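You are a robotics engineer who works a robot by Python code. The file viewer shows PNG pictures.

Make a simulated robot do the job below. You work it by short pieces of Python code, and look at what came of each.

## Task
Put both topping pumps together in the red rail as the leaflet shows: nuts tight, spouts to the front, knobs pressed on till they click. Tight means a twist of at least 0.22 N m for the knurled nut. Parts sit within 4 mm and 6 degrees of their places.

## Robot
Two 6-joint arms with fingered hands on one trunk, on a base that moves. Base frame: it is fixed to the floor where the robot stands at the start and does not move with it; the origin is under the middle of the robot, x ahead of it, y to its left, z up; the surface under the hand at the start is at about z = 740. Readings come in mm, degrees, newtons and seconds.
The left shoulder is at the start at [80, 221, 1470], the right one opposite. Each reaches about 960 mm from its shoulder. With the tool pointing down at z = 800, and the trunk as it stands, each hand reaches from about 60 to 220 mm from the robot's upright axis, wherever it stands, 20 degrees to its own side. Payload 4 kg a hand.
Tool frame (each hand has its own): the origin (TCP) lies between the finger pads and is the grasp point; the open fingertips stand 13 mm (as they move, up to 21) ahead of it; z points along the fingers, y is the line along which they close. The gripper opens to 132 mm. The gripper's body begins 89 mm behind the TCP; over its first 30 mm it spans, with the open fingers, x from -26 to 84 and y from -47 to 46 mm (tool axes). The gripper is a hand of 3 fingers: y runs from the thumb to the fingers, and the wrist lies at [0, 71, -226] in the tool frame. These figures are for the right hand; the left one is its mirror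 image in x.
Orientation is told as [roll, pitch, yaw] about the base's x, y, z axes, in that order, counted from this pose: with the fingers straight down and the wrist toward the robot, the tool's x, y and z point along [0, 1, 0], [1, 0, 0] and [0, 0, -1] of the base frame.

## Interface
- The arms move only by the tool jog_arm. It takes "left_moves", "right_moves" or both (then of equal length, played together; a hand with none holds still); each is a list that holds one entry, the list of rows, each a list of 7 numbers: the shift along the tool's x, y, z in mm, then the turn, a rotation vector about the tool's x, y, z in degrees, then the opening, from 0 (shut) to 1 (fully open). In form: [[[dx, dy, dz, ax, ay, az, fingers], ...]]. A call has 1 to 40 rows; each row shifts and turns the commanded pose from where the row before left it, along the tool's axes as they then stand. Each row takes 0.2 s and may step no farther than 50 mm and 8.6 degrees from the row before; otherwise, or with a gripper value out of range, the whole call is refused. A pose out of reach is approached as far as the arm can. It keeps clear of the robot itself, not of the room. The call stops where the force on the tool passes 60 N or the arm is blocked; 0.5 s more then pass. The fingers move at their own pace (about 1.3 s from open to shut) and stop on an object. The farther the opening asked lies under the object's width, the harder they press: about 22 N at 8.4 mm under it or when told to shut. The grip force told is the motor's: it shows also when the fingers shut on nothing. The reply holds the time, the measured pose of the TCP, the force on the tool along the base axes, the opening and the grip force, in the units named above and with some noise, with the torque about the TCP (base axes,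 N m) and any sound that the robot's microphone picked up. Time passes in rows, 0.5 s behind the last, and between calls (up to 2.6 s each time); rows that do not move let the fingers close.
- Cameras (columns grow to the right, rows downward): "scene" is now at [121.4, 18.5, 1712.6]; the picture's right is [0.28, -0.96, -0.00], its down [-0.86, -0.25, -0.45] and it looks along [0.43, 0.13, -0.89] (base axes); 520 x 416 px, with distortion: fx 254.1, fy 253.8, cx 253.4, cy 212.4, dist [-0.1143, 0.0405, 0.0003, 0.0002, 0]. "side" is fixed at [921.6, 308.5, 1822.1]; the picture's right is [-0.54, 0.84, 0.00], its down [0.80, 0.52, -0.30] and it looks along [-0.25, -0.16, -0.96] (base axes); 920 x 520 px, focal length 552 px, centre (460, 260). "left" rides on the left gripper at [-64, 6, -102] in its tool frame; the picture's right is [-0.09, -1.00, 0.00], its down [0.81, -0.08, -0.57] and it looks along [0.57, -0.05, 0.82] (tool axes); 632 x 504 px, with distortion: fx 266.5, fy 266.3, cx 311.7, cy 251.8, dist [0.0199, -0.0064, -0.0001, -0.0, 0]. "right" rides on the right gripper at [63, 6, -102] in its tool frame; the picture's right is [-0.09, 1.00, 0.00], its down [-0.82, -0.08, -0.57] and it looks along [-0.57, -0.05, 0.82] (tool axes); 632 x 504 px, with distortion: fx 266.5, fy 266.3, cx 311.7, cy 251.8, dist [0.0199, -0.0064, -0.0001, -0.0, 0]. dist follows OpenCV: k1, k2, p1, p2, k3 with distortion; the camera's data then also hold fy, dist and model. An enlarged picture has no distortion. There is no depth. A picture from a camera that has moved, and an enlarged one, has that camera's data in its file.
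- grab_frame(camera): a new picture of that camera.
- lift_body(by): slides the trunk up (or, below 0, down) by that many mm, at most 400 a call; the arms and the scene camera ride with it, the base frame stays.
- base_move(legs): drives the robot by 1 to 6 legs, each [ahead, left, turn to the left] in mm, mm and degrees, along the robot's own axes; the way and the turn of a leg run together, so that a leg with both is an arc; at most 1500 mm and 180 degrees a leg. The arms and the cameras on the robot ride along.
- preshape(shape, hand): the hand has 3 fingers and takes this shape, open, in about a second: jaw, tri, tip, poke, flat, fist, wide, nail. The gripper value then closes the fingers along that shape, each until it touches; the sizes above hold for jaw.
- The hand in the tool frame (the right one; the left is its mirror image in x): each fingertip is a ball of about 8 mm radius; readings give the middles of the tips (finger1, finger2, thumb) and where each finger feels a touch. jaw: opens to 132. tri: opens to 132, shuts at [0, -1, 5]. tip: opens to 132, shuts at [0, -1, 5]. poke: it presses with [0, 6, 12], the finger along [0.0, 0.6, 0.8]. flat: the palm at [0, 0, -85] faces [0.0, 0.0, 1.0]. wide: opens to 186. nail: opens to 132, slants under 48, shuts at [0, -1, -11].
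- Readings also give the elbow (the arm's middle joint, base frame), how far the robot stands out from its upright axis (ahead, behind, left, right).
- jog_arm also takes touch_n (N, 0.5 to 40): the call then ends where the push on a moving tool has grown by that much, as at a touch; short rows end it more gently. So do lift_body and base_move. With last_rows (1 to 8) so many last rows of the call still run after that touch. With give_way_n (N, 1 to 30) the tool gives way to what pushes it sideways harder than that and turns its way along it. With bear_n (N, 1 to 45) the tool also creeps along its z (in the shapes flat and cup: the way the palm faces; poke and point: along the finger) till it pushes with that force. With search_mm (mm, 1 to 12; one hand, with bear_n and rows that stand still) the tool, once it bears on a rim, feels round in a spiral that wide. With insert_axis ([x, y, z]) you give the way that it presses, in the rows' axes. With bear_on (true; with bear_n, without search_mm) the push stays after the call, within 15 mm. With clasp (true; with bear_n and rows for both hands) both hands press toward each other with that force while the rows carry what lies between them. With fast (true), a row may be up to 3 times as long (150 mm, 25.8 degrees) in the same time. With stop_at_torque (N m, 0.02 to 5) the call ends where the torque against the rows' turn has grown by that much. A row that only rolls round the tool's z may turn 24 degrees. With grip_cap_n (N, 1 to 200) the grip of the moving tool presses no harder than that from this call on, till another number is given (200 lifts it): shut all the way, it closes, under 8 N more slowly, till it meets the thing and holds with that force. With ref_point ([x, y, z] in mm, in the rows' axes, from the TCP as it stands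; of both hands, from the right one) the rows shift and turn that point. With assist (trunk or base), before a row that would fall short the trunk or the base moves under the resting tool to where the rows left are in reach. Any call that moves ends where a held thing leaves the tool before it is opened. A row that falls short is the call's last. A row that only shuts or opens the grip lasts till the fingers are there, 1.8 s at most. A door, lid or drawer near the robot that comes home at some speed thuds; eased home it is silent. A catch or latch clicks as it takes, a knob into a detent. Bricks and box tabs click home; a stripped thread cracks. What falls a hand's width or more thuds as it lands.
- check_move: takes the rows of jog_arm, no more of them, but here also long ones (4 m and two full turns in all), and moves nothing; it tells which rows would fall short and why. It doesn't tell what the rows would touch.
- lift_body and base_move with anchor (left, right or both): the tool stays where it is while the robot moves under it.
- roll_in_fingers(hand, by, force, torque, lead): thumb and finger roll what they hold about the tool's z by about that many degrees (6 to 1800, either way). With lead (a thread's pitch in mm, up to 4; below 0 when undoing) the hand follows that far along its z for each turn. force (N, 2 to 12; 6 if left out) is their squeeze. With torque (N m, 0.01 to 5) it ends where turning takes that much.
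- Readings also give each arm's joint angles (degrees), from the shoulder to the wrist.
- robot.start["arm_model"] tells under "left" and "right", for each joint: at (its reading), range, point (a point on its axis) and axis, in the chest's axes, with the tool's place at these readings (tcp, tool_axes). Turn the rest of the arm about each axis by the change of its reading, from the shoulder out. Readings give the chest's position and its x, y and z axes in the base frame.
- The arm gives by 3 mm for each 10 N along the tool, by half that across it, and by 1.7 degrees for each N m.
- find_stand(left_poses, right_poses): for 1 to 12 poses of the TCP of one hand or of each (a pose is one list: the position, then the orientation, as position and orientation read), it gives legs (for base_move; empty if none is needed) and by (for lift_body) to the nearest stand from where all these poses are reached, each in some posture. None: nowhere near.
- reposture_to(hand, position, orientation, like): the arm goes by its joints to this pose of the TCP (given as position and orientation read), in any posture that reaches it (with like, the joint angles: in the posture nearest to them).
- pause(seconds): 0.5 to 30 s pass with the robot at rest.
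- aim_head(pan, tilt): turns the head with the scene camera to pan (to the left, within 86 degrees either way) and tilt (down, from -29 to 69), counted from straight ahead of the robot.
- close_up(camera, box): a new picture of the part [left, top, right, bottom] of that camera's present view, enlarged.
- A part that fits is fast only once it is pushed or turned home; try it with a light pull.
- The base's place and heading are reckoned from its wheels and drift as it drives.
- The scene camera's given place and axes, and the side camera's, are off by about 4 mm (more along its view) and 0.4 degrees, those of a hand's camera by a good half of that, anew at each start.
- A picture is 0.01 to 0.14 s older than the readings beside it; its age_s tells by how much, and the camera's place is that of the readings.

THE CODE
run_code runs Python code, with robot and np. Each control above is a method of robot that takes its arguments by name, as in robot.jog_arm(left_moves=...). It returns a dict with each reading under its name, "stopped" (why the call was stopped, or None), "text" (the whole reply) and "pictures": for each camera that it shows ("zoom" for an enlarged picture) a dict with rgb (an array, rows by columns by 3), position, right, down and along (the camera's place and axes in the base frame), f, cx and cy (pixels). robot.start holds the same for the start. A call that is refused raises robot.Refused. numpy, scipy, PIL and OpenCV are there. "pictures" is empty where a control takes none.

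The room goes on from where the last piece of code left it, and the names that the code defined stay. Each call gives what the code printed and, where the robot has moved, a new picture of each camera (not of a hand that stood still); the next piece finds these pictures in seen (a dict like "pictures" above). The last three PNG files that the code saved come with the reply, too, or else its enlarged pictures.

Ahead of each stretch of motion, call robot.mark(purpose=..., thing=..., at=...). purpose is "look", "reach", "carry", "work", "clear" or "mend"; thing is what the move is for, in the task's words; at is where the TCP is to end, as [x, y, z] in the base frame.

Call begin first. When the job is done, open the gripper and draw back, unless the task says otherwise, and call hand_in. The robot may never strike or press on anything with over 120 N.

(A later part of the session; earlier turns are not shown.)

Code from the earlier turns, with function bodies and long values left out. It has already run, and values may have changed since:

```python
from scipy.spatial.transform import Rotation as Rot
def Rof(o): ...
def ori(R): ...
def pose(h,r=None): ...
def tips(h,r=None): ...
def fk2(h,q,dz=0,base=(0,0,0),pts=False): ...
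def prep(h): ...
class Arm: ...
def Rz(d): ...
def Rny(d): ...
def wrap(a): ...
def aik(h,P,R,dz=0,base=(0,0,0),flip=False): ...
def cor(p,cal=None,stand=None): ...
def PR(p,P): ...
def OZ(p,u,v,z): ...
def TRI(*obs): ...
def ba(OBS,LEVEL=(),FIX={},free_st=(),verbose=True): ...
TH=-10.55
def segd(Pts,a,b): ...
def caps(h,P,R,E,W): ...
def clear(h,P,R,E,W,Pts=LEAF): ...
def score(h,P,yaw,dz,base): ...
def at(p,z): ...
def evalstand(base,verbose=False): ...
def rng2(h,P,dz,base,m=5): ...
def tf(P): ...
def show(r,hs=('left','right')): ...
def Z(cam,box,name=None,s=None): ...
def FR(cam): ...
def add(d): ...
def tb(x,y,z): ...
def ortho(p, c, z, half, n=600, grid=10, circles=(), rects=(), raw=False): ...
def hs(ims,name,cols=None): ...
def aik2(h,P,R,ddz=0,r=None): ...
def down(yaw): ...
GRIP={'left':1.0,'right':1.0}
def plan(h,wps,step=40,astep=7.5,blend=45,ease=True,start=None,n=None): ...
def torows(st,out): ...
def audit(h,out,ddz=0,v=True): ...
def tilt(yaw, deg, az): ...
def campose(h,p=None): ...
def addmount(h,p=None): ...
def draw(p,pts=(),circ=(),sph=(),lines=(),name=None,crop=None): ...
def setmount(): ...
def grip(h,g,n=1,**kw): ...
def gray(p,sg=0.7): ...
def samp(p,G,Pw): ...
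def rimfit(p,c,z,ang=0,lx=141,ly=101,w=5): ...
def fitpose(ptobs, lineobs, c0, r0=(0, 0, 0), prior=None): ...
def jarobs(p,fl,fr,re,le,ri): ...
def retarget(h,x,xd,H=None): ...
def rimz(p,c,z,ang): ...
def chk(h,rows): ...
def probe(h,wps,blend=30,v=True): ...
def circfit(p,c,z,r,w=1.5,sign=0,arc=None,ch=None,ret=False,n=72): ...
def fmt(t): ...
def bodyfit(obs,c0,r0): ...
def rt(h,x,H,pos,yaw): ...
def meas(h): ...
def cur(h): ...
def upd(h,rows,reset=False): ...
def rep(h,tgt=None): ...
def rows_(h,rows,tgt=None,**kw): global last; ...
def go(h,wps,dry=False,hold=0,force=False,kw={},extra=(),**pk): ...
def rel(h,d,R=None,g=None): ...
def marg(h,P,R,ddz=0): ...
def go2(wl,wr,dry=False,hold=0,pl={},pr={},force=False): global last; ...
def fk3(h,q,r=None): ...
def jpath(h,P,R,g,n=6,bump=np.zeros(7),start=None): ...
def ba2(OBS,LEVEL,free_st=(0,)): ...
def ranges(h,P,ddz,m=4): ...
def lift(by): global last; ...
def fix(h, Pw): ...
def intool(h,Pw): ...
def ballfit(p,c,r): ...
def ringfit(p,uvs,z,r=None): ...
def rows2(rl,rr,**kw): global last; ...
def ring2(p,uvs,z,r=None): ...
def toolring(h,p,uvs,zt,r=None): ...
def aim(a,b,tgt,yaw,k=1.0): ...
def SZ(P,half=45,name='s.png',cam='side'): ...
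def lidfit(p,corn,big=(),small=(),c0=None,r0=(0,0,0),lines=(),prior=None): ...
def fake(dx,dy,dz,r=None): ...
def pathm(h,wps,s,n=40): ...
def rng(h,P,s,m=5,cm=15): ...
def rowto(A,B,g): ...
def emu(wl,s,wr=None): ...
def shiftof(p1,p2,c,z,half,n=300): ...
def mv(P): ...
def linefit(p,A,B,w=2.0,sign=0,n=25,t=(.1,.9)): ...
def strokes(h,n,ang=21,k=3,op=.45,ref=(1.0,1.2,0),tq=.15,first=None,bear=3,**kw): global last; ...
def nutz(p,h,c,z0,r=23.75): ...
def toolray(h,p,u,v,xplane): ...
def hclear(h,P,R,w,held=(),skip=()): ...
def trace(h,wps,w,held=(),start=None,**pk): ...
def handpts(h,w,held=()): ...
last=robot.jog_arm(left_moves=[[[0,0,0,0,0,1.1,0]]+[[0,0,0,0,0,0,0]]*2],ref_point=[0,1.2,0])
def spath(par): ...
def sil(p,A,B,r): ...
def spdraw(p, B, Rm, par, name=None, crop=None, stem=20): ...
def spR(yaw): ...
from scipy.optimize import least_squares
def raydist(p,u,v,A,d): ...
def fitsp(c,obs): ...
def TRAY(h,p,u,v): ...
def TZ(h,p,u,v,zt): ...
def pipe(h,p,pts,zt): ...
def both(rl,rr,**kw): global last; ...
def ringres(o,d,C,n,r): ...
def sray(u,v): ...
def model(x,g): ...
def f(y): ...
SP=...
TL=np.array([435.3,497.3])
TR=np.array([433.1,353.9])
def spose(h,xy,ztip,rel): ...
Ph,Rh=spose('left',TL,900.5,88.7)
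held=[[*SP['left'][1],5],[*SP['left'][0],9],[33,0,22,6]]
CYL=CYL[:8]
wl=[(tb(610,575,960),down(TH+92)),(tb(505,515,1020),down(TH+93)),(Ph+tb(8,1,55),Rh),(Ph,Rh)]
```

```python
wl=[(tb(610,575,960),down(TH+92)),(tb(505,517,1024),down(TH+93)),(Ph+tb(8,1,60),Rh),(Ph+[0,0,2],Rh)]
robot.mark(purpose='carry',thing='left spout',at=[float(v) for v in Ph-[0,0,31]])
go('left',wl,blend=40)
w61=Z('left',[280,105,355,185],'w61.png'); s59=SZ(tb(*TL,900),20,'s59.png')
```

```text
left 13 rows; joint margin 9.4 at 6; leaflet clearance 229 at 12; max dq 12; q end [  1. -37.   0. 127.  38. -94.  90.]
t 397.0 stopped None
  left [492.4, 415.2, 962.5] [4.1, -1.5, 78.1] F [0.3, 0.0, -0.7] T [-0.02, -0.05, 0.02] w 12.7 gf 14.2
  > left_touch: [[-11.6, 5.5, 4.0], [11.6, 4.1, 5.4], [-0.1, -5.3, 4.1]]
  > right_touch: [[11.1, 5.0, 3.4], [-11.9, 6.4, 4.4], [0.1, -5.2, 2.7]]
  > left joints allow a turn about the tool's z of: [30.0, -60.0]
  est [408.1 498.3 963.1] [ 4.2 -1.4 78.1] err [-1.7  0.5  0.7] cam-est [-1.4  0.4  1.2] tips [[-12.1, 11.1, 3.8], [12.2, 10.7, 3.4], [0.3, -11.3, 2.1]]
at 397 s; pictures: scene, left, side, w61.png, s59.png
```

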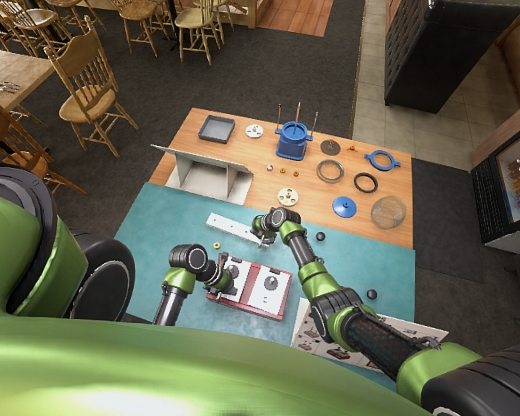

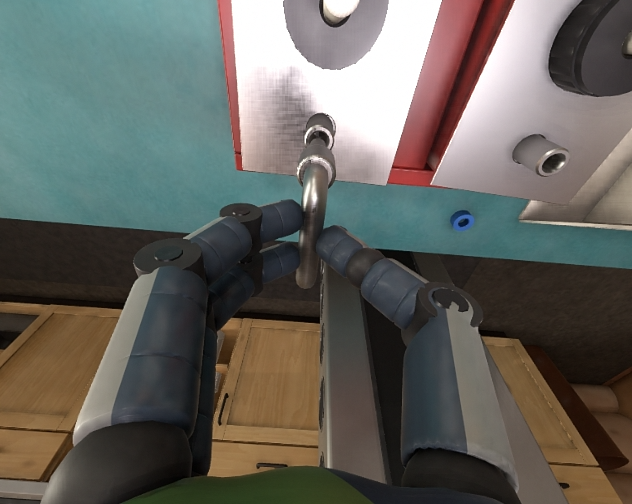

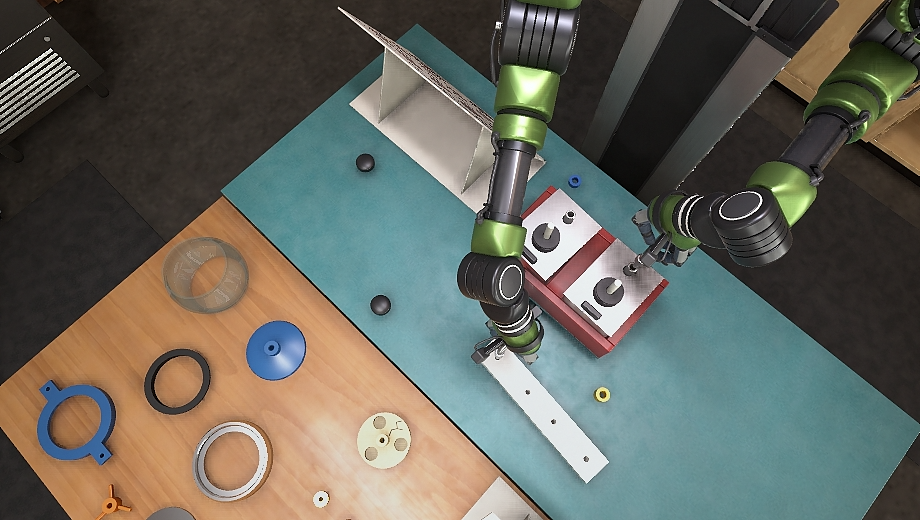

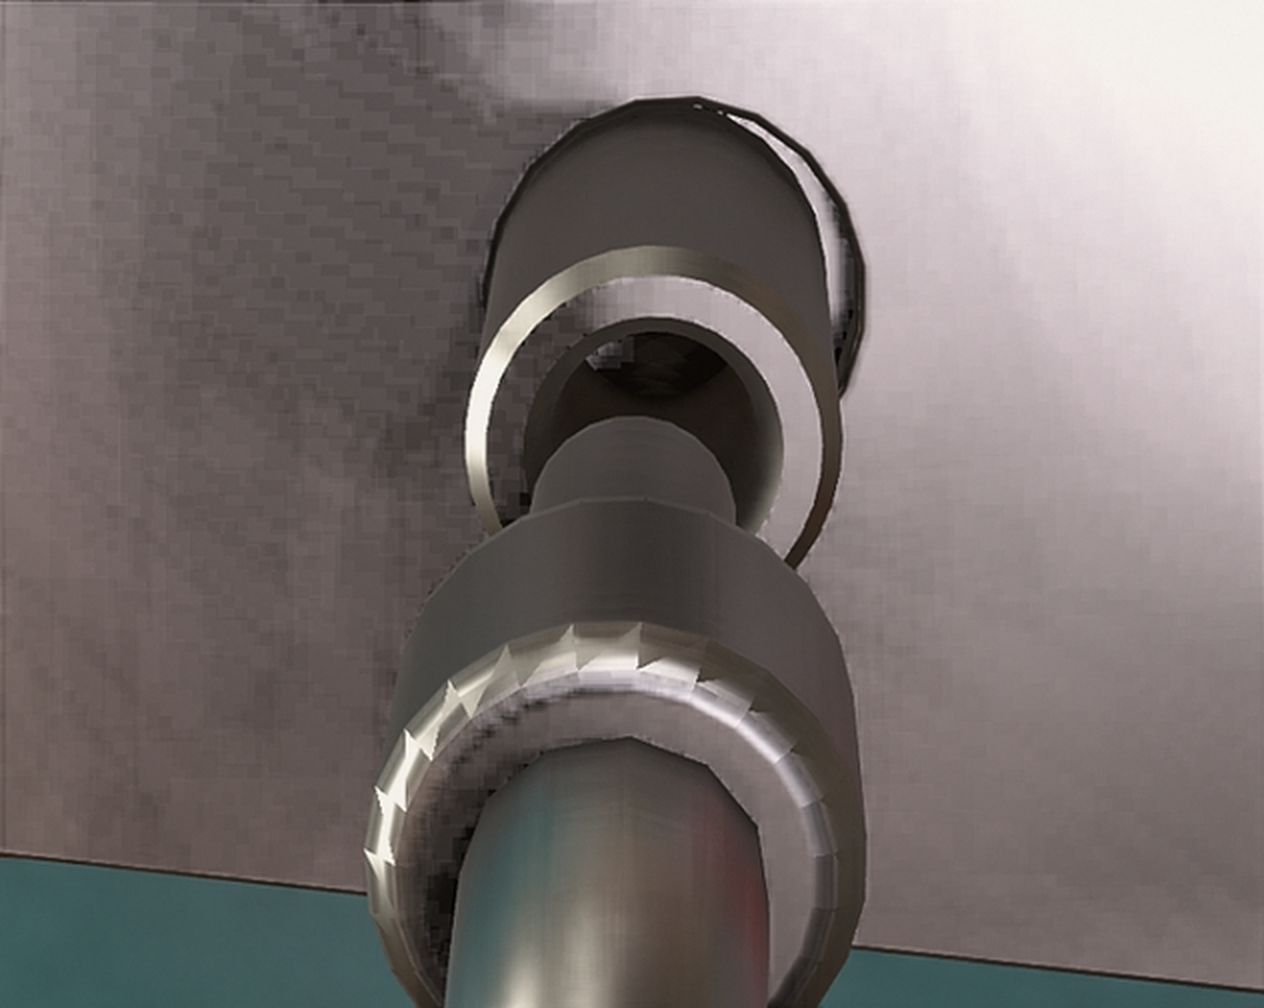

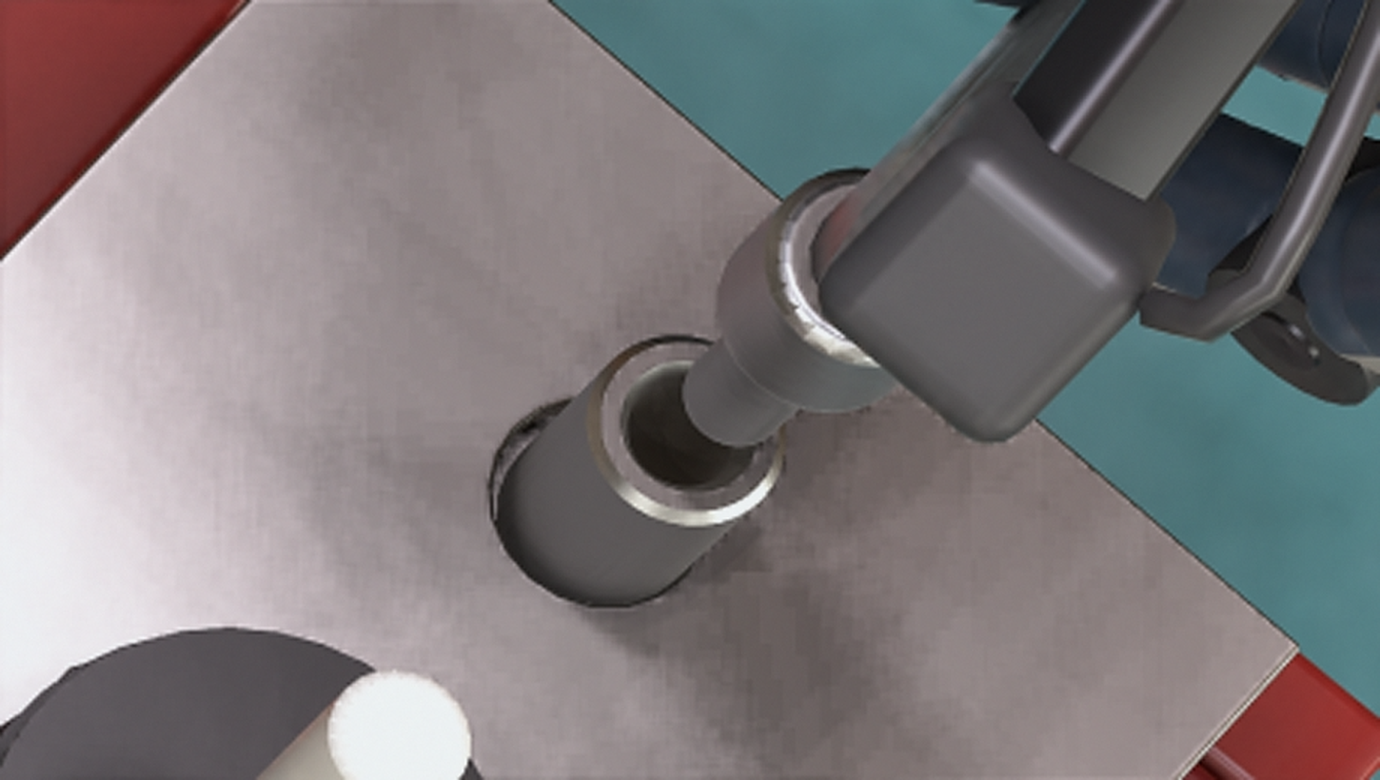

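```python
def wring(p,uvs,z):
    pts=np.array([tf(OZ(p,u,v,z))[:2] for u,v in uvs]); f=least_squares(lambda x:np.linalg.norm(pts-x[:2],axis=1)-x[2],np.r_[pts.mean(0),5]).x; return f
tu=[(783,440),(655,317),(525,440),(745,350),(565,355),(760,530)]; st_=[(533,500),(548,463),(580,430),(635,416),(690,432),(722,470),(735,510)]
A=wring(w61,tu,894.5); print(A, wring(w61,[(465,440),(843,440),(660,246),(790,305),(520,310),(800,565),(490,535)],893.5))
As=tf(OZ(s59,688,425,894.5)); print(As)
for zz in (900,902,904,906,908):
    B=wring(w61,st_,zz); Bs=wring(s59,[(682,398),(690,422),(710,440),(738,446),(762,440),(688,372)],zz)
    print(zz,(A-B)[:2].round(2),B[2].round(2),(As[:2]-Bs[:2]).round(2),Bs[2].round(2))
print('lid yaw',tf(OZ(w61,0,853,867.7)),tf(OZ(w61,1263,990,867.7)))
```

```text
[432.4 497.3   6.2] [432.4 497.3   9. ]
[435.2 497.1 894.5]
900 [ 1.5 -0.8] 4.78 [ 2.2 -1.2] 4.47
902 [ 0.8 -0.8] 4.72 [ 1.3 -1.1] 4.46
904 [ 0.2 -0.9] 4.66 [ 0.4 -1.1] 4.45
906 [-0.4 -0.9] 4.6 [-0.5 -1. ] 4.44
908 [-1.1 -0.9] 4.54 [-1.4 -0.9] 4.43
lid yaw [398.2 534.1 867.7] [396.  457.1 867.7]
at 397 s; pictures: none, as the robot has not moved
```

```python
P,R=cur('left')
def wrows(h,ds,g=0):
    R=cur(h)[1]; return [[*(R.T@tb(*d)),0,0,0,g] for d in ds]
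rows=wrows('left',[(0.2,-1.0,-3)]+[(0,0,-4)]*7+[(0,0,-2.5)]*4)
rows_('left',rows,touch_n=3)
w62=Z('left',[260,95,385,200],'w62.png'); s60=SZ(tb(*TL,900),20,'s60.png')
```

```text
t 398.7 stopped stopped in row 6 (left hand): the force on the tool changed by as much as was asked; the commanded pose now lies on the row's line, as far along as the tool got
  left [493.5, 414.7, 949.8] [4.1, -1.5, 78.1] F [-0.5, -0.1, -0.4] T [-0.01, 0.03, 0.0] w 12.7 gf 13.5
  > left_touch: [[-12.4, 5.8, 4.4], [10.6, 5.4, 5.2], [0.3, -4.7, 4.8]]
  > right_touch: [[10.9, 4.6, 3.6], [-12.5, 6.1, 3.9], [0.7, -5.1, 3.5]]
  > left joints allow a turn about the tool's z of: [30.0, -60.0]
  > stopped in row 6 (left hand): the force on the tool changed by as much as was asked; the commanded pose now lies on the row's line, as far along as the tool got
  est [409.1 498.6 950.1] [ 4.2 -1.5 78.1]  cam-est [-0.1  0.6  0.3] tips [[-12.1, 11.1, 3.8], [12.2, 10.7, 3.4], [0.2, -12.3, 1.8]]
at 399 s; pictures: scene, left, side, w62.png, s60.png
```

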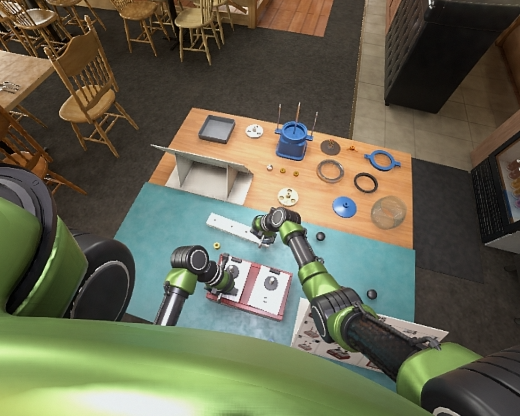

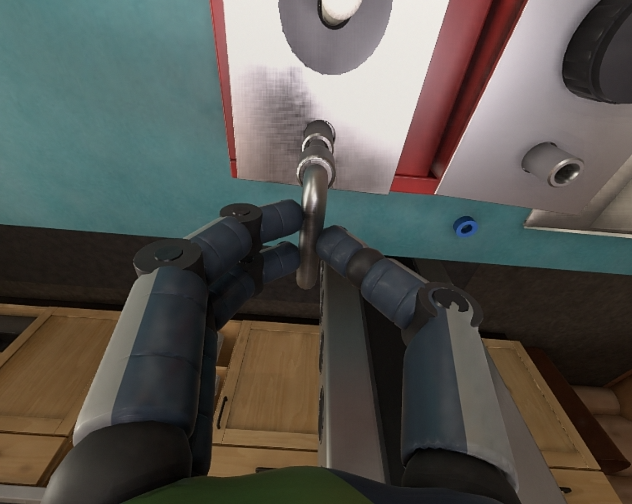

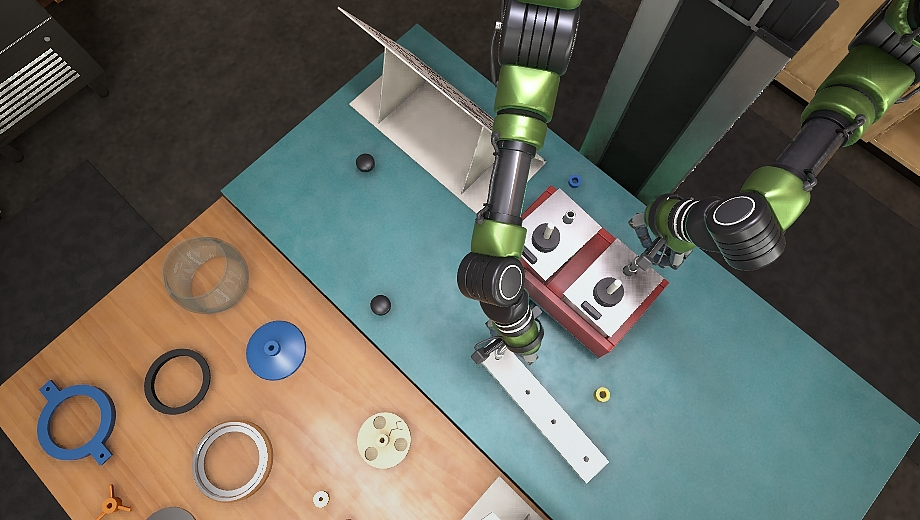

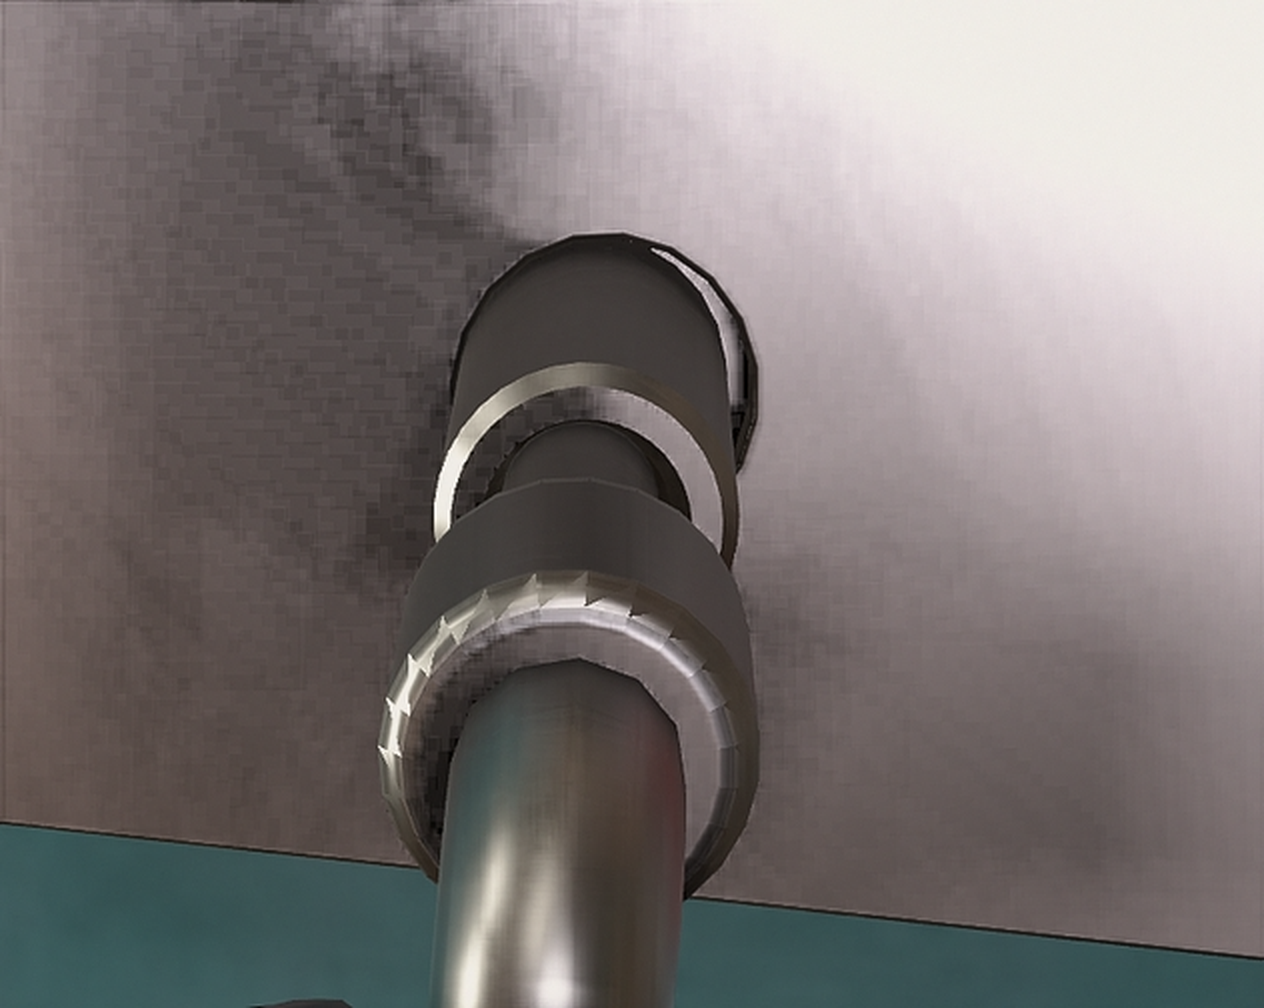

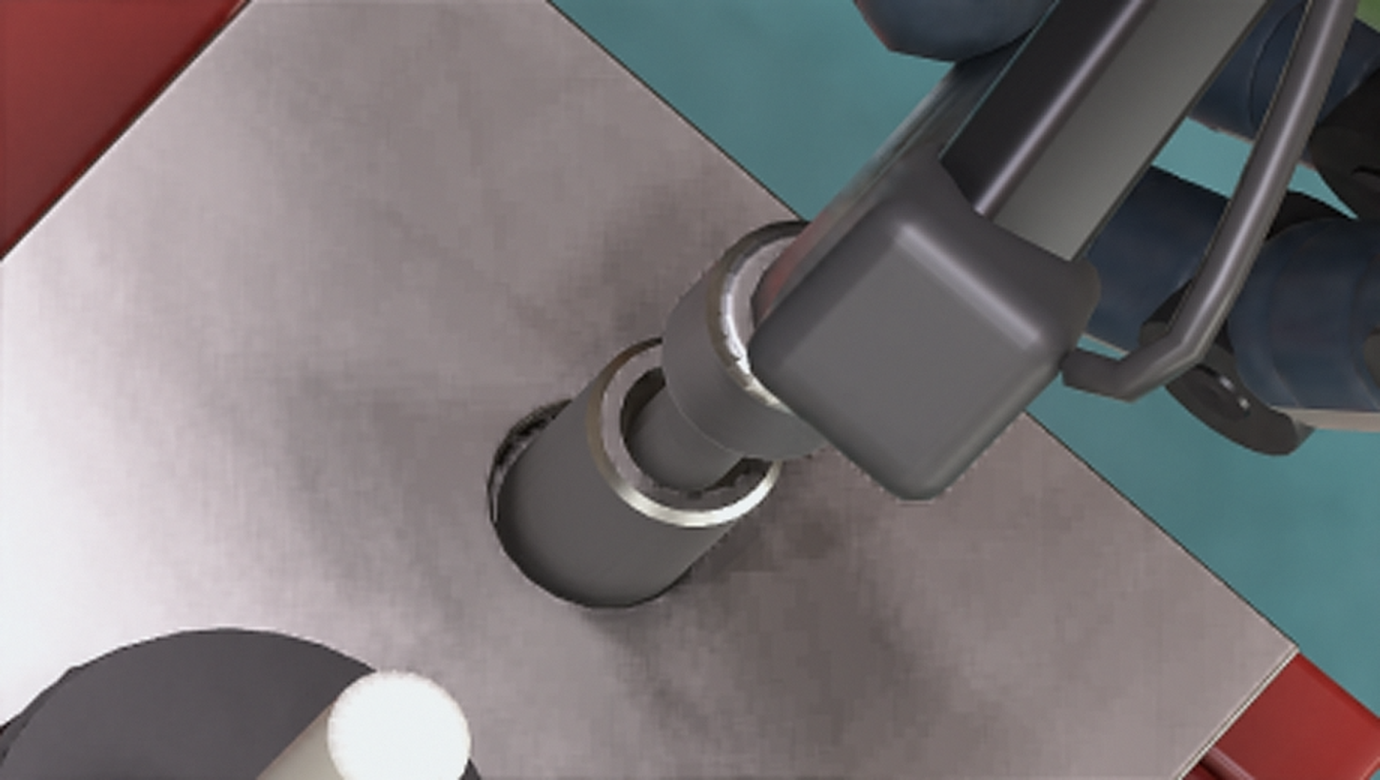

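```python
w63=Z('left',[298,125,340,160],'w63.png')
print(last['text'][:900])
```

```text
t: 398.7
left_position: [493.5, 414.7, 949.8]
left_orientation: [4.1, -1.5, 78.1]
left_force: [-0.5, -0.1, -0.4]
left_torque: [-0.01, 0.03, 0.0]
left_grip_width: 12.7
left_gripper_force: 13.5
left_shape: jaw
left_fingertips: [[-12.1, 11.1, 3.8], [12.2, 10.7, 3.4], [0.2, -12.3, 1.8]]
left_touch: [[-12.4, 5.8, 4.4], [10.6, 5.4, 5.2], [0.3, -4.7, 4.8]]
left_joint angles: [1.4, -36.6, 0.0, 124.2, 38.3, -92.9, 89.1]
left_elbow: [186.4, 530.5, 1227.6]
right_position: [736.1, 295.9, 836.1]
right_orientation: [0.1, 0.5, -106.9]
right_force: [0.6, -0.7, 0.1]
right_torque: [-0.04, 0.03, 0.0]
right_grip_width: 9.6
right_gripper_force: 14.3
right_shape: tip
right_fingertips: [[12.7, 10.8, 4.9], [-12.1, 11.6, 4.8], [-0.1, -11.8, 3.0]]
right_touch: [[10.9, 4.6, 3.6], [-12.5, 6.1, 3.9], [0.7, -5.1, 3.5]]
right_joint angles: [-31.9, 15.1, 0.0, 57.5, 40.0, -52.4, 108.6]
right_elbow: [420.9, 110.2, 1203.3
at 399 s; pictures: w63.png
```

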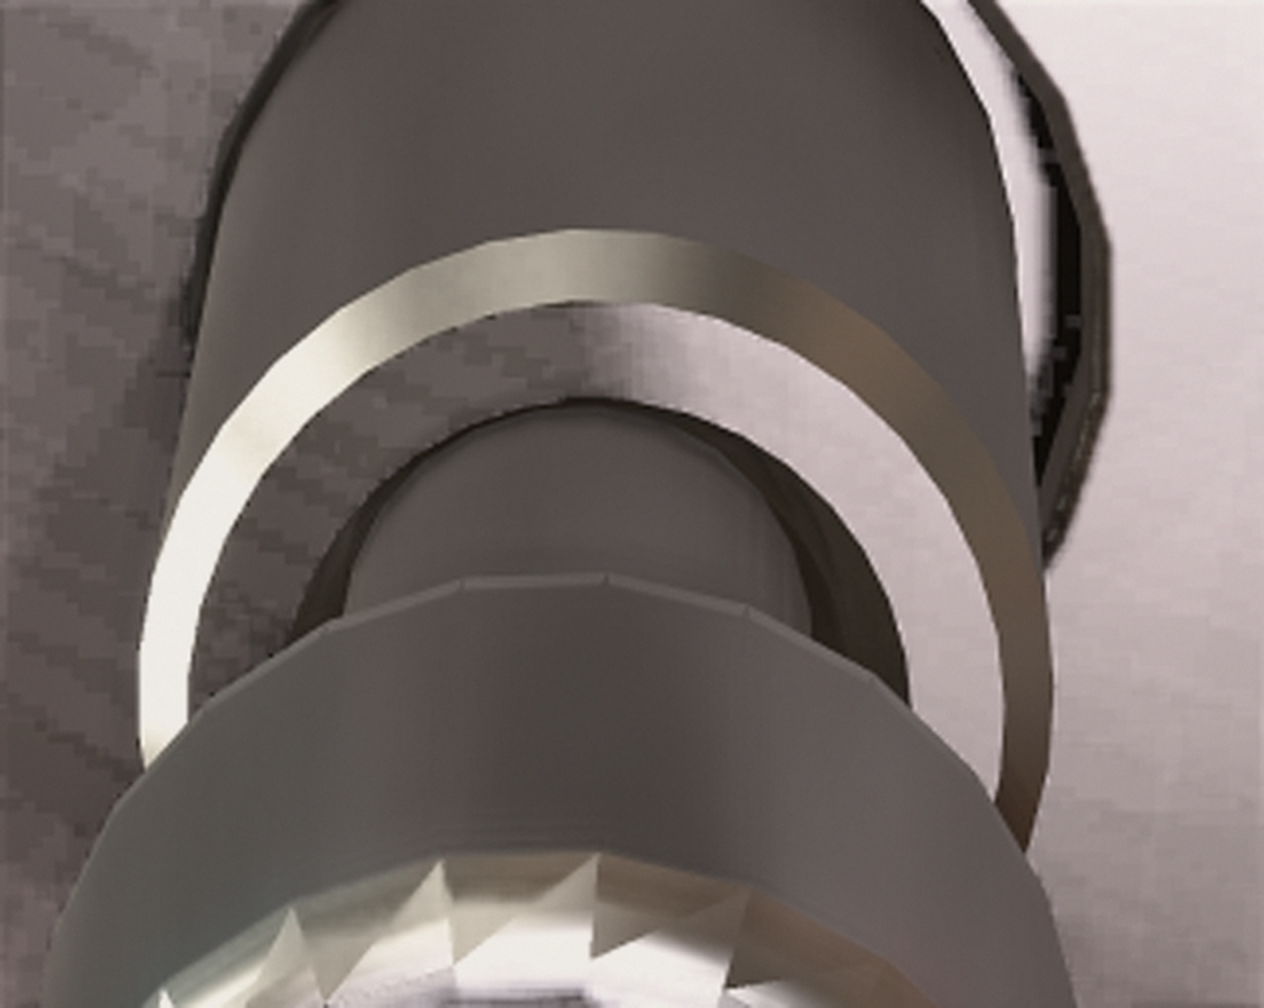

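```python
rows=wrows('left',[(-0.4,-0.4,0)]+[(0,0,-1.5)]*3+[(0,0,-2.5)]*9)
rows_('left',rows,touch_n=5,grip_cap_n=20)
w64=Z('left',[260,95,385,200],'w64.png'); s61=SZ(tb(*TL,900),20,'s61.png')
```

```text
t 402.1 stopped stopped in row 13 (left hand): the force on the tool changed by as much as was asked; the commanded pose now lies on the row's line, as far along as the tool got
  left [491.8, 414.1, 925.3] [4.1, -1.5, 78.1] F [-3.0, 0.6, 0.0] T [0.03, 0.04, 0.02] w 11.8 gf 19.7
  > left_touch: [[-12.5, 6.0, 3.4], [10.8, 4.4, 4.9], [0.1, -5.0, 3.4]]
  > right_touch: [[11.0, 5.1, 3.3], [-11.9, 5.4, 4.2], [0.5, -5.6, 2.8]]
  > left joints allow a turn about the tool's z of: [40.0, -60.0]
  > stopped in row 13 (left hand): the force on the tool changed by as much as was asked; the commanded pose now lies on the row's line, as far along as the tool got
  est [408.2 497.8 925.6] [ 4.2 -1.5 78.1]  cam-est [0.6 0.8 0.3] tips [[-12.1, 11.1, 3.8], [12.2, 10.7, 3.4], [0.8, -11.1, 2.4]]
at 404 s; pictures: scene, left, side, w64.png, s61.png
```

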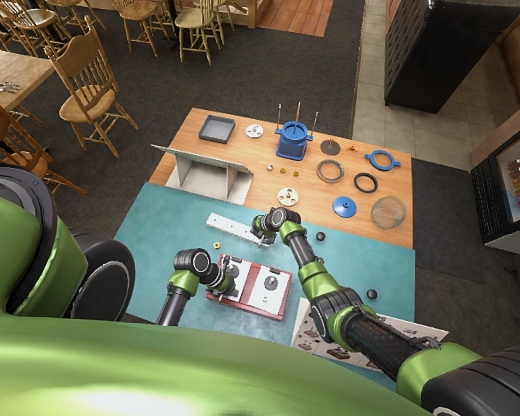

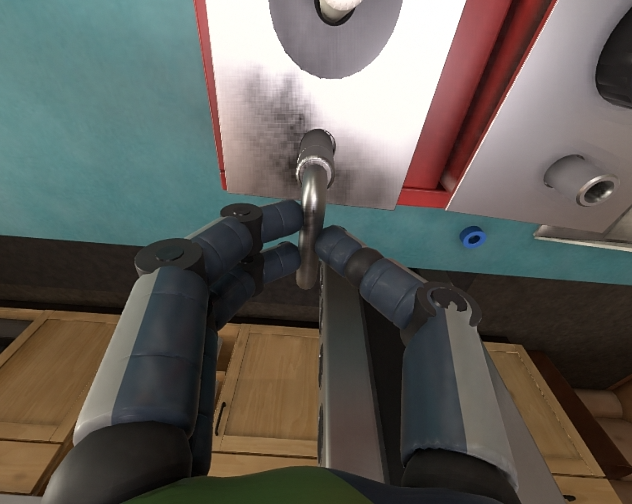

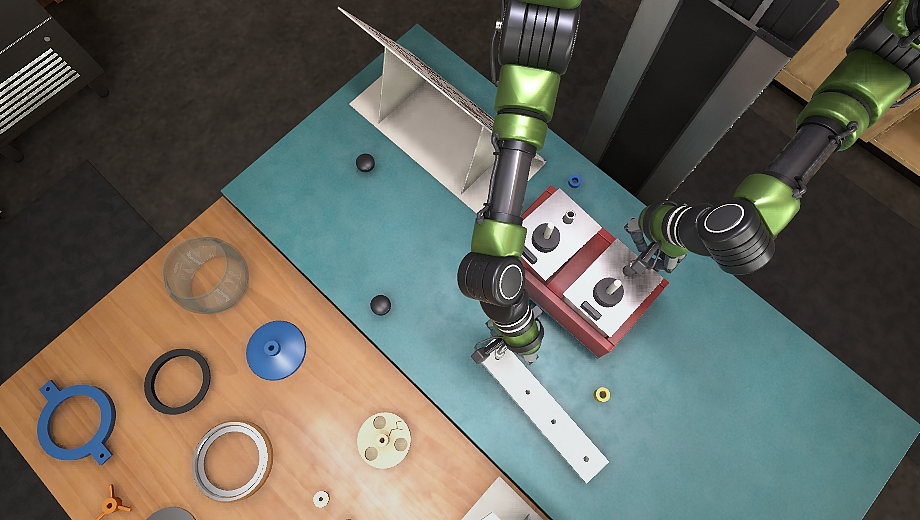

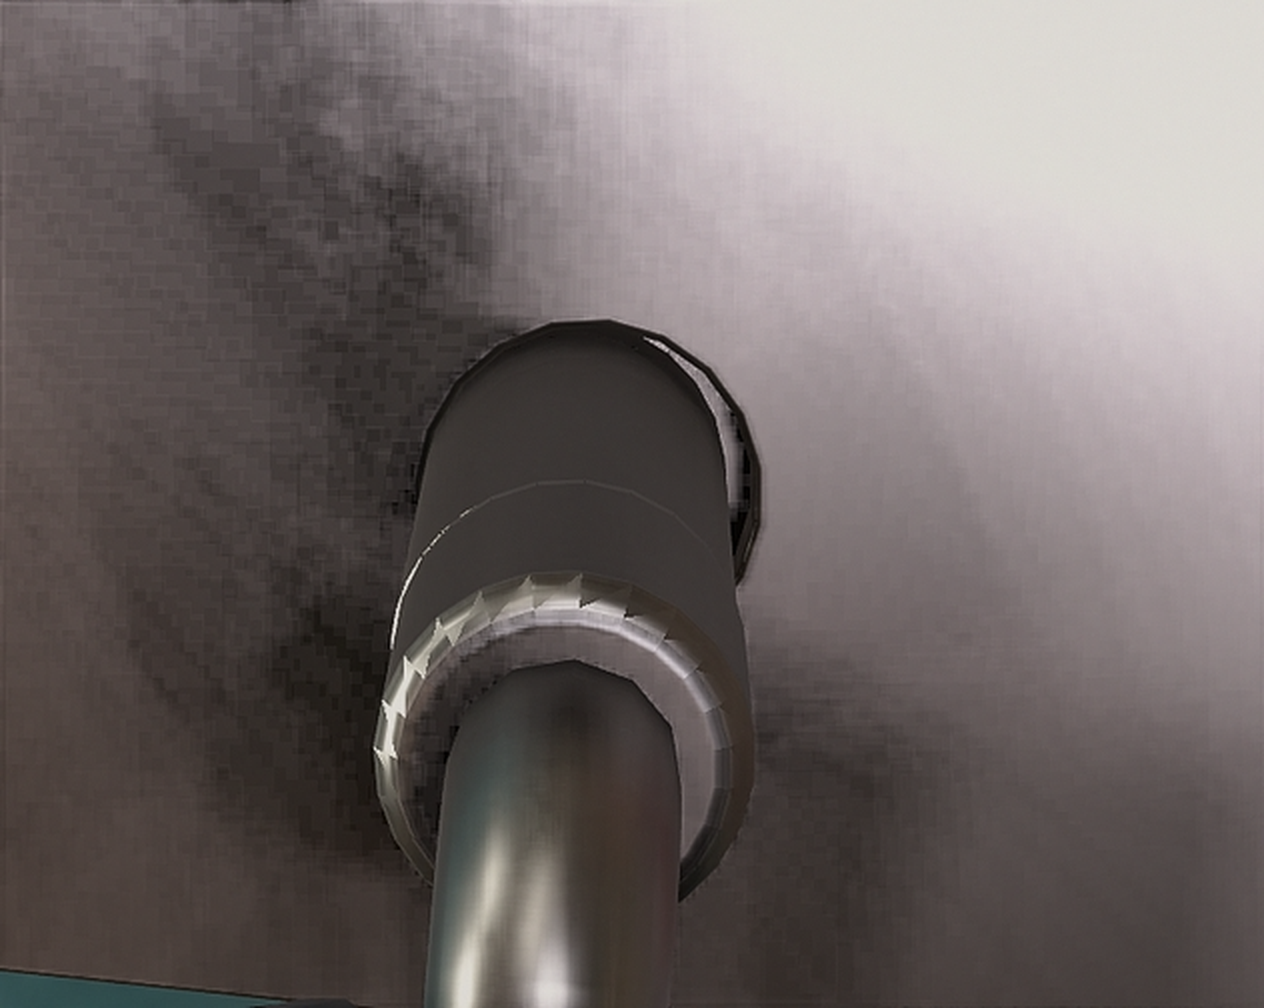

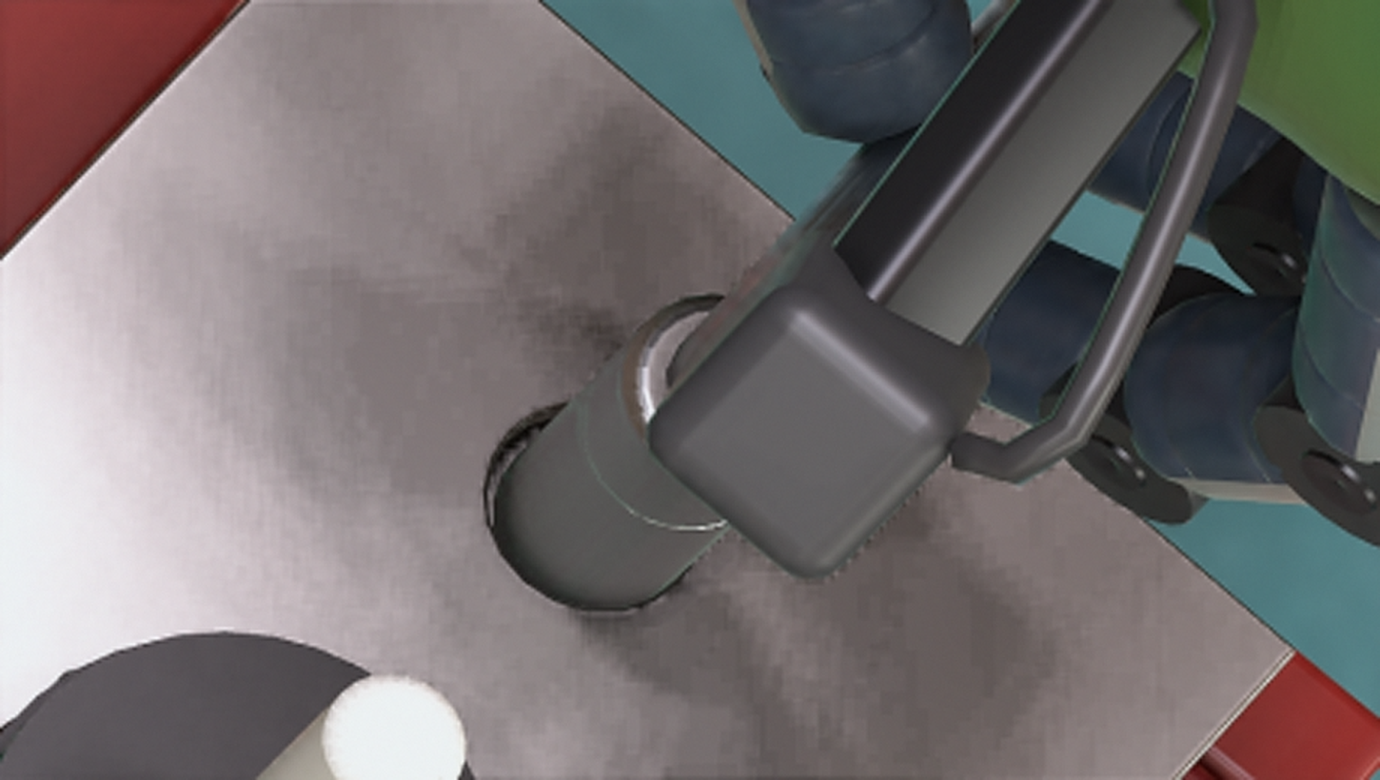

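```python
def go3(wl,wr,dl=0,dr=0,pl={},pr={},dry=False,force=False,pre={}):
    """each hand at its own pace; dl/dr: rows it waits first"""
    global last
    rw={};ok=True;tg={}
    for h,w,pk,d in(('left',wl,pl,dl),('right',wr,pr,dr)):
        st,out=plan(h,w,start=cur(h),**pk); rows=torows(st,out); m,c,dq=audit(h,out); ok&=c>0; tg[h]=out[-1][0]
        rw[h]=[[0,0,0,0,0,0,GRIP[h]]]*d+rows
    n=max(len(v) for v in rw.values())
    for h in rw: rw[h]=rw[h]+[[0,0,0,0,0,0,rw[h][-1][6]]]*(n-len(rw[h]))
    t=robot.check_move(left_moves=[rw['left']],right_moves=[rw['right']])['text']
    if 'fall short' in t: ok=False; print(t)
    if dry: return ok
    assert ok or force
    last=robot.jog_arm(left_moves=[rw['left']],right_moves=[rw['right']])
    for h in rw: GRIP[h]=rw[h][-1][6]; upd(h,rw[h]); rep(h,tg[h])
sY=SZ(tb(612,615,755),15,'sY.png')
print(circfit(sY,(612,615.5),761.5,13,w=2),circfit(sY,(612,615.5),761.5,6.5,w=2))
YC=np.array([612.1,615.5])
P,R=cur('left')
wl=[(P+tb(0,0,52),down(TH+89),0.3),(tb(505,515,985),down(TH+93),0.35),(tb(*(YC+[-5,-12]),880),down(TH+95),0.38),(tb(*YC,795),down(TH+95),0.38)]
g0=GRIP['left']; GRIP['left']=0.22
trace('left',wl,45,blend=40)
Pr_,Rr_=spose('right',TR,902,-90-4.2-0.6); print(tf(Pr_),ori(Rr_))
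heldR=[[*SP['right'][1],5],[*SP['right'][0],9],[-35,0,22,6]]
wr=[(tb(610,390,960),down(TH-95)),(tb(505,360,1024),down(TH-95)),(Pr_+tb(8,1,60),Rr_),(Pr_,Rr_)]
trace('right',wr,11,heldR,blend=40)
for d in (0,3,6): print(d,go3(wl,wr,dr=d,pl=dict(blend=40),pr=dict(blend=40),dry=True))
GRIP['left']=g0
```

```text
(array([613. , 613.5]), np.float64(12.97200643780092), 72) (array([613.2, 613.4]), np.float64(6.564201286188182), 61)
[408. 498. 946.] 89 [  2. -37. 124.  39. -91.  87.] (43, 'cyl5')
[424. 501. 975.] 89 [  5. -37. 129.  40. -94.  87.] (59, 'cyl4')
[459. 507. 981.] 91 [  6. -32. 127.  40. -97.  90.] (38, 'cyl4')
[494. 516. 980.] 93 [  7. -26. 123.  40. -99.  91.] (23, 'cyl4')
[523. 531. 966.] 93 [ 10. -21. 118.  40. -99.  89.] (21, 'cyl4')
[545. 550. 944.] 94 [ 13. -17. 111.  40. -99.  85.] (39, 'cyl4')
[567. 569. 921.] 94 [ 16. -13. 104.  39. -98.  82.] (36, 'box4')
[589. 587. 899.] 95 [ 18.  -9.  97.  39. -97.  78.] (40, 'box2')
[604. 602. 870.] 95 [ 20.  -5.  88.  39. -94.  74.] (44, 'box0')
[610. 610. 835.] 95 [ 21.  -2.  79.  38. -89.  70.] (41, 'box0')
[611. 614. 808.] 95 [ 21.  -0.  72.  38. -86.  66.] (35, 'cyl6')
[612. 616. 795.] 95 [ 21.   1.  68.  38. -84.  64.] (23, 'cyl6')
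[409.2 356.3 960.8] [  -3.2   -2.3 -105.3]
[660. 421. 854.] -96 [-32.  12.  65.  38. -56. 112.] (57, 'box0')
[644. 412. 887.] -96 [-32.   8.  76.  35. -62. 117.] (50, 'box0')
[629. 402. 920.] -95 [-32.   4.  87.  34. -67. 120.] (46, 'box1')
[610. 392. 951.] -95 [-32.   0.  96.  33. -72. 124.] (53, 'box3')
[583. 382. 976.] -95 [-33.  -4. 104.  32. -76. 127.] (56, 'cyl1')
[552. 374. 995.] -95 [-35.  -8. 112.  30. -78. 130.] (38, 'cyl1')
[ 520.  365. 1013.] -95 [-37. -12. 119.  29. -79. 133.] (44, 'cyl1')
[ 484.  360. 1022.] -95 [-41. -16. 124.  28. -79. 137.] (21, 'cyl1')
[ 446.  358. 1021.] -95 [-46. -20. 127.  25. -77. 142.] (21, 'cyl1')
[ 416.  357. 1002.] -95 [-51. -23. 126.  24. -73. 145.] (42, 'cyl1')
[411. 357. 974.] -95 [-52. -24. 122.  24. -68. 144.] (15, 'cyl2')
[409. 356. 961.] -95 [-52. -24. 119.  24. -66. 143.] (2, 'cyl2')
left 12 rows; joint margin 15.6 at 4; leaflet clearance 229 at 0; max dq 9; q end [ 21.   1.   0.  68.  38. -84.  64.]
right 12 rows; joint margin 20.4 at 8; leaflet clearance 95 at 11; max dq 12; q end [-52. -24.   0. 119.  24. -66. 143.]
0 True
left 12 rows; joint margin 15.6 at 4; leaflet clearance 229 at 0; max dq 9; q end [ 21.   1.   0.  68.  38. -84.  64.]
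right 12 rows; joint margin 20.4 at 8; leaflet clearance 95 at 11; max dq 12; q end [-52. -24.   0. 119.  24. -66. 143.]
3 True
left 12 rows; joint margin 15.6 at 4; leaflet clearance 229 at 0; max dq 9; q end [ 21.   1.   0.  68.  38. -84.  64.]
right 12 rows; joint margin 20.4 at 8; leaflet clearance 95 at 11; max dq 12; q end [-52. -24.   0. 119.  24. -66. 143.]
6 True
at 404 s; pictures: scene, side, sY.png
```

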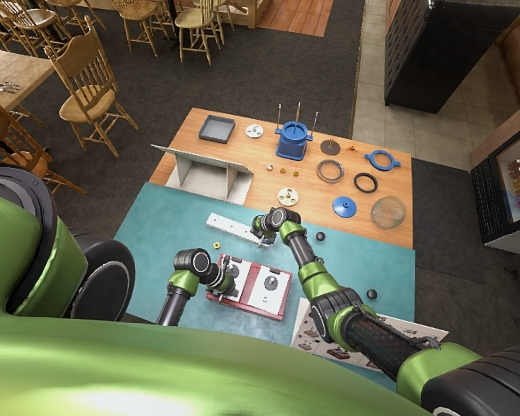

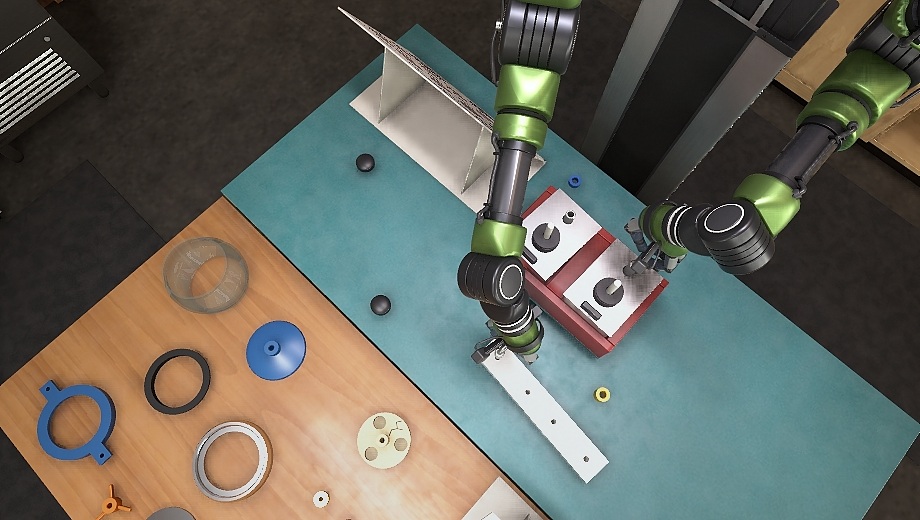

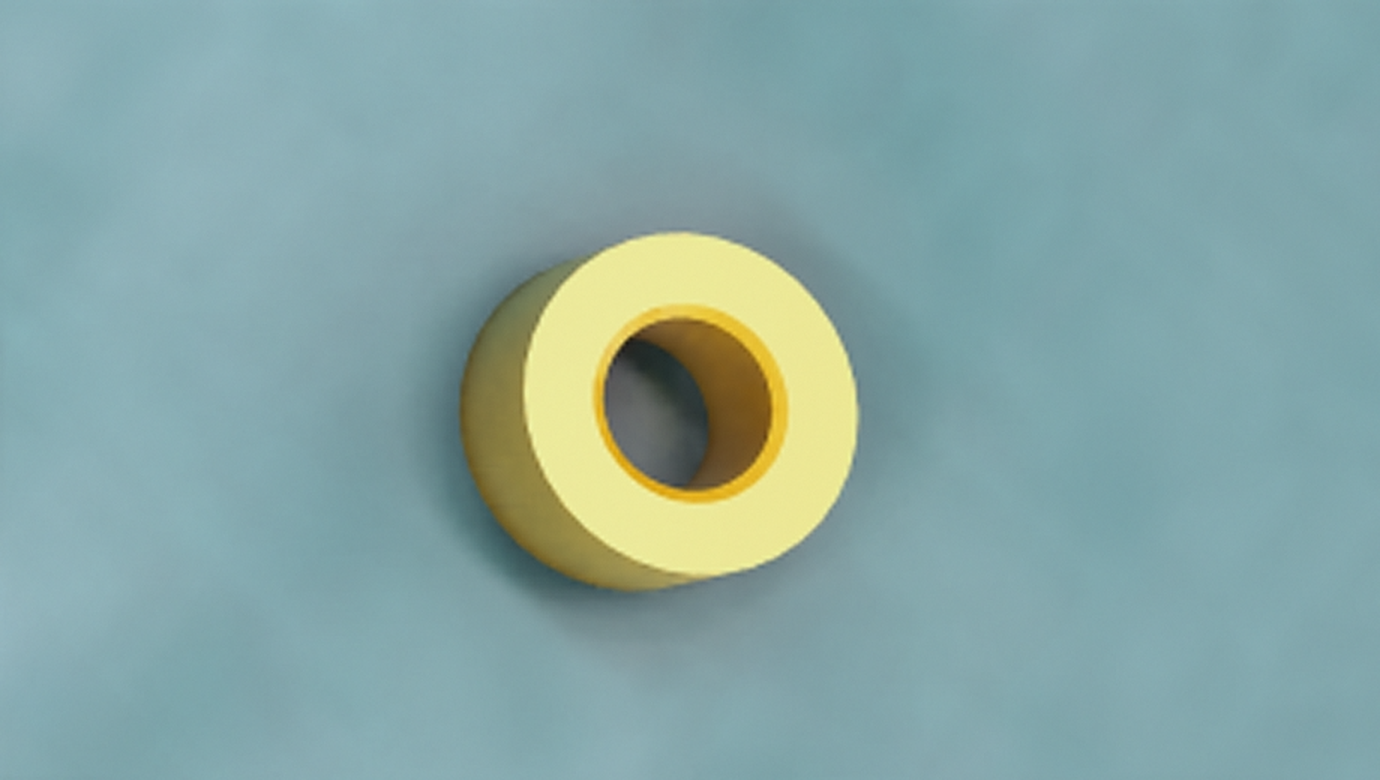

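```python
YC=np.array([613,614.])
robot.mark(purpose='clear',thing='left spout',at=[float(v) for v in cur('left')[0]+[0,0,50]])
grip('left',0.24)
P,R=cur('left')
wl=[(P+tb(0,0,54),down(TH+89),0.3),(tb(505,515,988),down(TH+93),0.35),(tb(*(YC+[-3,-10]),885),down(TH+95),0.38),(tb(*YC,792),down(TH+95),0.38)]
Pr_,Rr_=spose('right',TR,901.5,-93.1)
wr=[(tb(610,390,960),down(TH-95)),(tb(505,360,1024),down(TH-94)),(Pr_+tb(8,1,60),Rr_),(Pr_,Rr_)]
robot.mark(purpose='carry',thing='right spout',at=[float(v) for v in Pr_-[0,0,33]])
go3(wl,wr,dr=3,pl=dict(blend=40),pr=dict(blend=40))
w65=Z('right',[265,105,340,185],'w65.png'); s62=SZ(tb(*TR,900),20,'s62.png'); w66=Z('left',[220,130,420,300],'w66.png')
```

```text
t 405.2 stopped None
  left [493.8, 412.9, 926.8] [4.1, -1.5, 78.1] F [0.1, 1.0, 0.5] T [-0.03, 0.0, -0.02] w 31.9 gf 0.0
  > right_touch: [[10.7, 5.8, 3.0], [-12.1, 5.2, 3.5], [-0.1, -5.5, 3.3]]
  > left joints allow a turn about the tool's z of: [40.0, -60.0]
  est [408.7 497.6 925.9] [ 4.2 -1.5 78.1]  cam-est [1.  0.5 0.4] tips [[-12.3, 24.1, 4.7], [11.7, 24.1, 5.3], [0.0, -23.7, 4.0]]
left 12 rows; joint margin 15.2 at 4; leaflet clearance 229 at 0; max dq 9; q end [ 21.   1.   0.  67.  38. -83.  64.]
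right 12 rows; joint margin 20.5 at 8; leaflet clearance 95 at 11; max dq 12; q end [-51. -24.   0. 119.  25. -66. 141.]
t 409.5 stopped None
  left [716.6, 490.7, 794.2] [-0.1, 0.2, 84.3] F [0.2, 0.4, -0.2] T [-0.03, -0.01, 0.0] w 49.0 gf 0.1
  > right_touch: [[11.4, 5.2, 3.1], [-12.3, 5.3, 5.1], [-0.1, -5.9, 3.6]]
  > left joints allow a turn about the tool's z of: [260.0, -90.0]
  > right joints allow a turn about the tool's z of: [20.0, -70.0]
  est [614.  613.6 793.3] [-0.   0.2 84.4] err [ 1.  -0.4  1.3] cam-est [ 0.3 -0.4  0.2] tips [[-12.0, 32.1, 5.5], [11.6, 33.0, 4.6], [0.4, -34.3, 4.2]]
t 409.5 stopped None
  right [466.7, 272.8, 963.1] [-3.0, -2.1, -103.6] F [0.0, -0.1, -0.6] T [-0.01, 0.03, -0.01] w 7.6 gf 13.9
  > right_touch: [[11.4, 5.2, 3.1], [-12.3, 5.3, 5.1], [-0.1, -5.9, 3.6]]
  > left joints allow a turn about the tool's z of: [260.0, -90.0]
  > right joints allow a turn about the tool's z of: [20.0, -70.0]
  est [408.8 354.5 961.8] [  -3.    -2.1 -103.6] err [-0.4 -1.1  1.4] cam-est [-0.4 -0.1 -0.1] tips [[11.8, 10.2, 4.6], [-12.2, 11.3, 4.7], [-0.1, -12.1, 4.4]]
at 409 s; pictures: scene, right, left, side, w65.png, s62.png, w66.png
```

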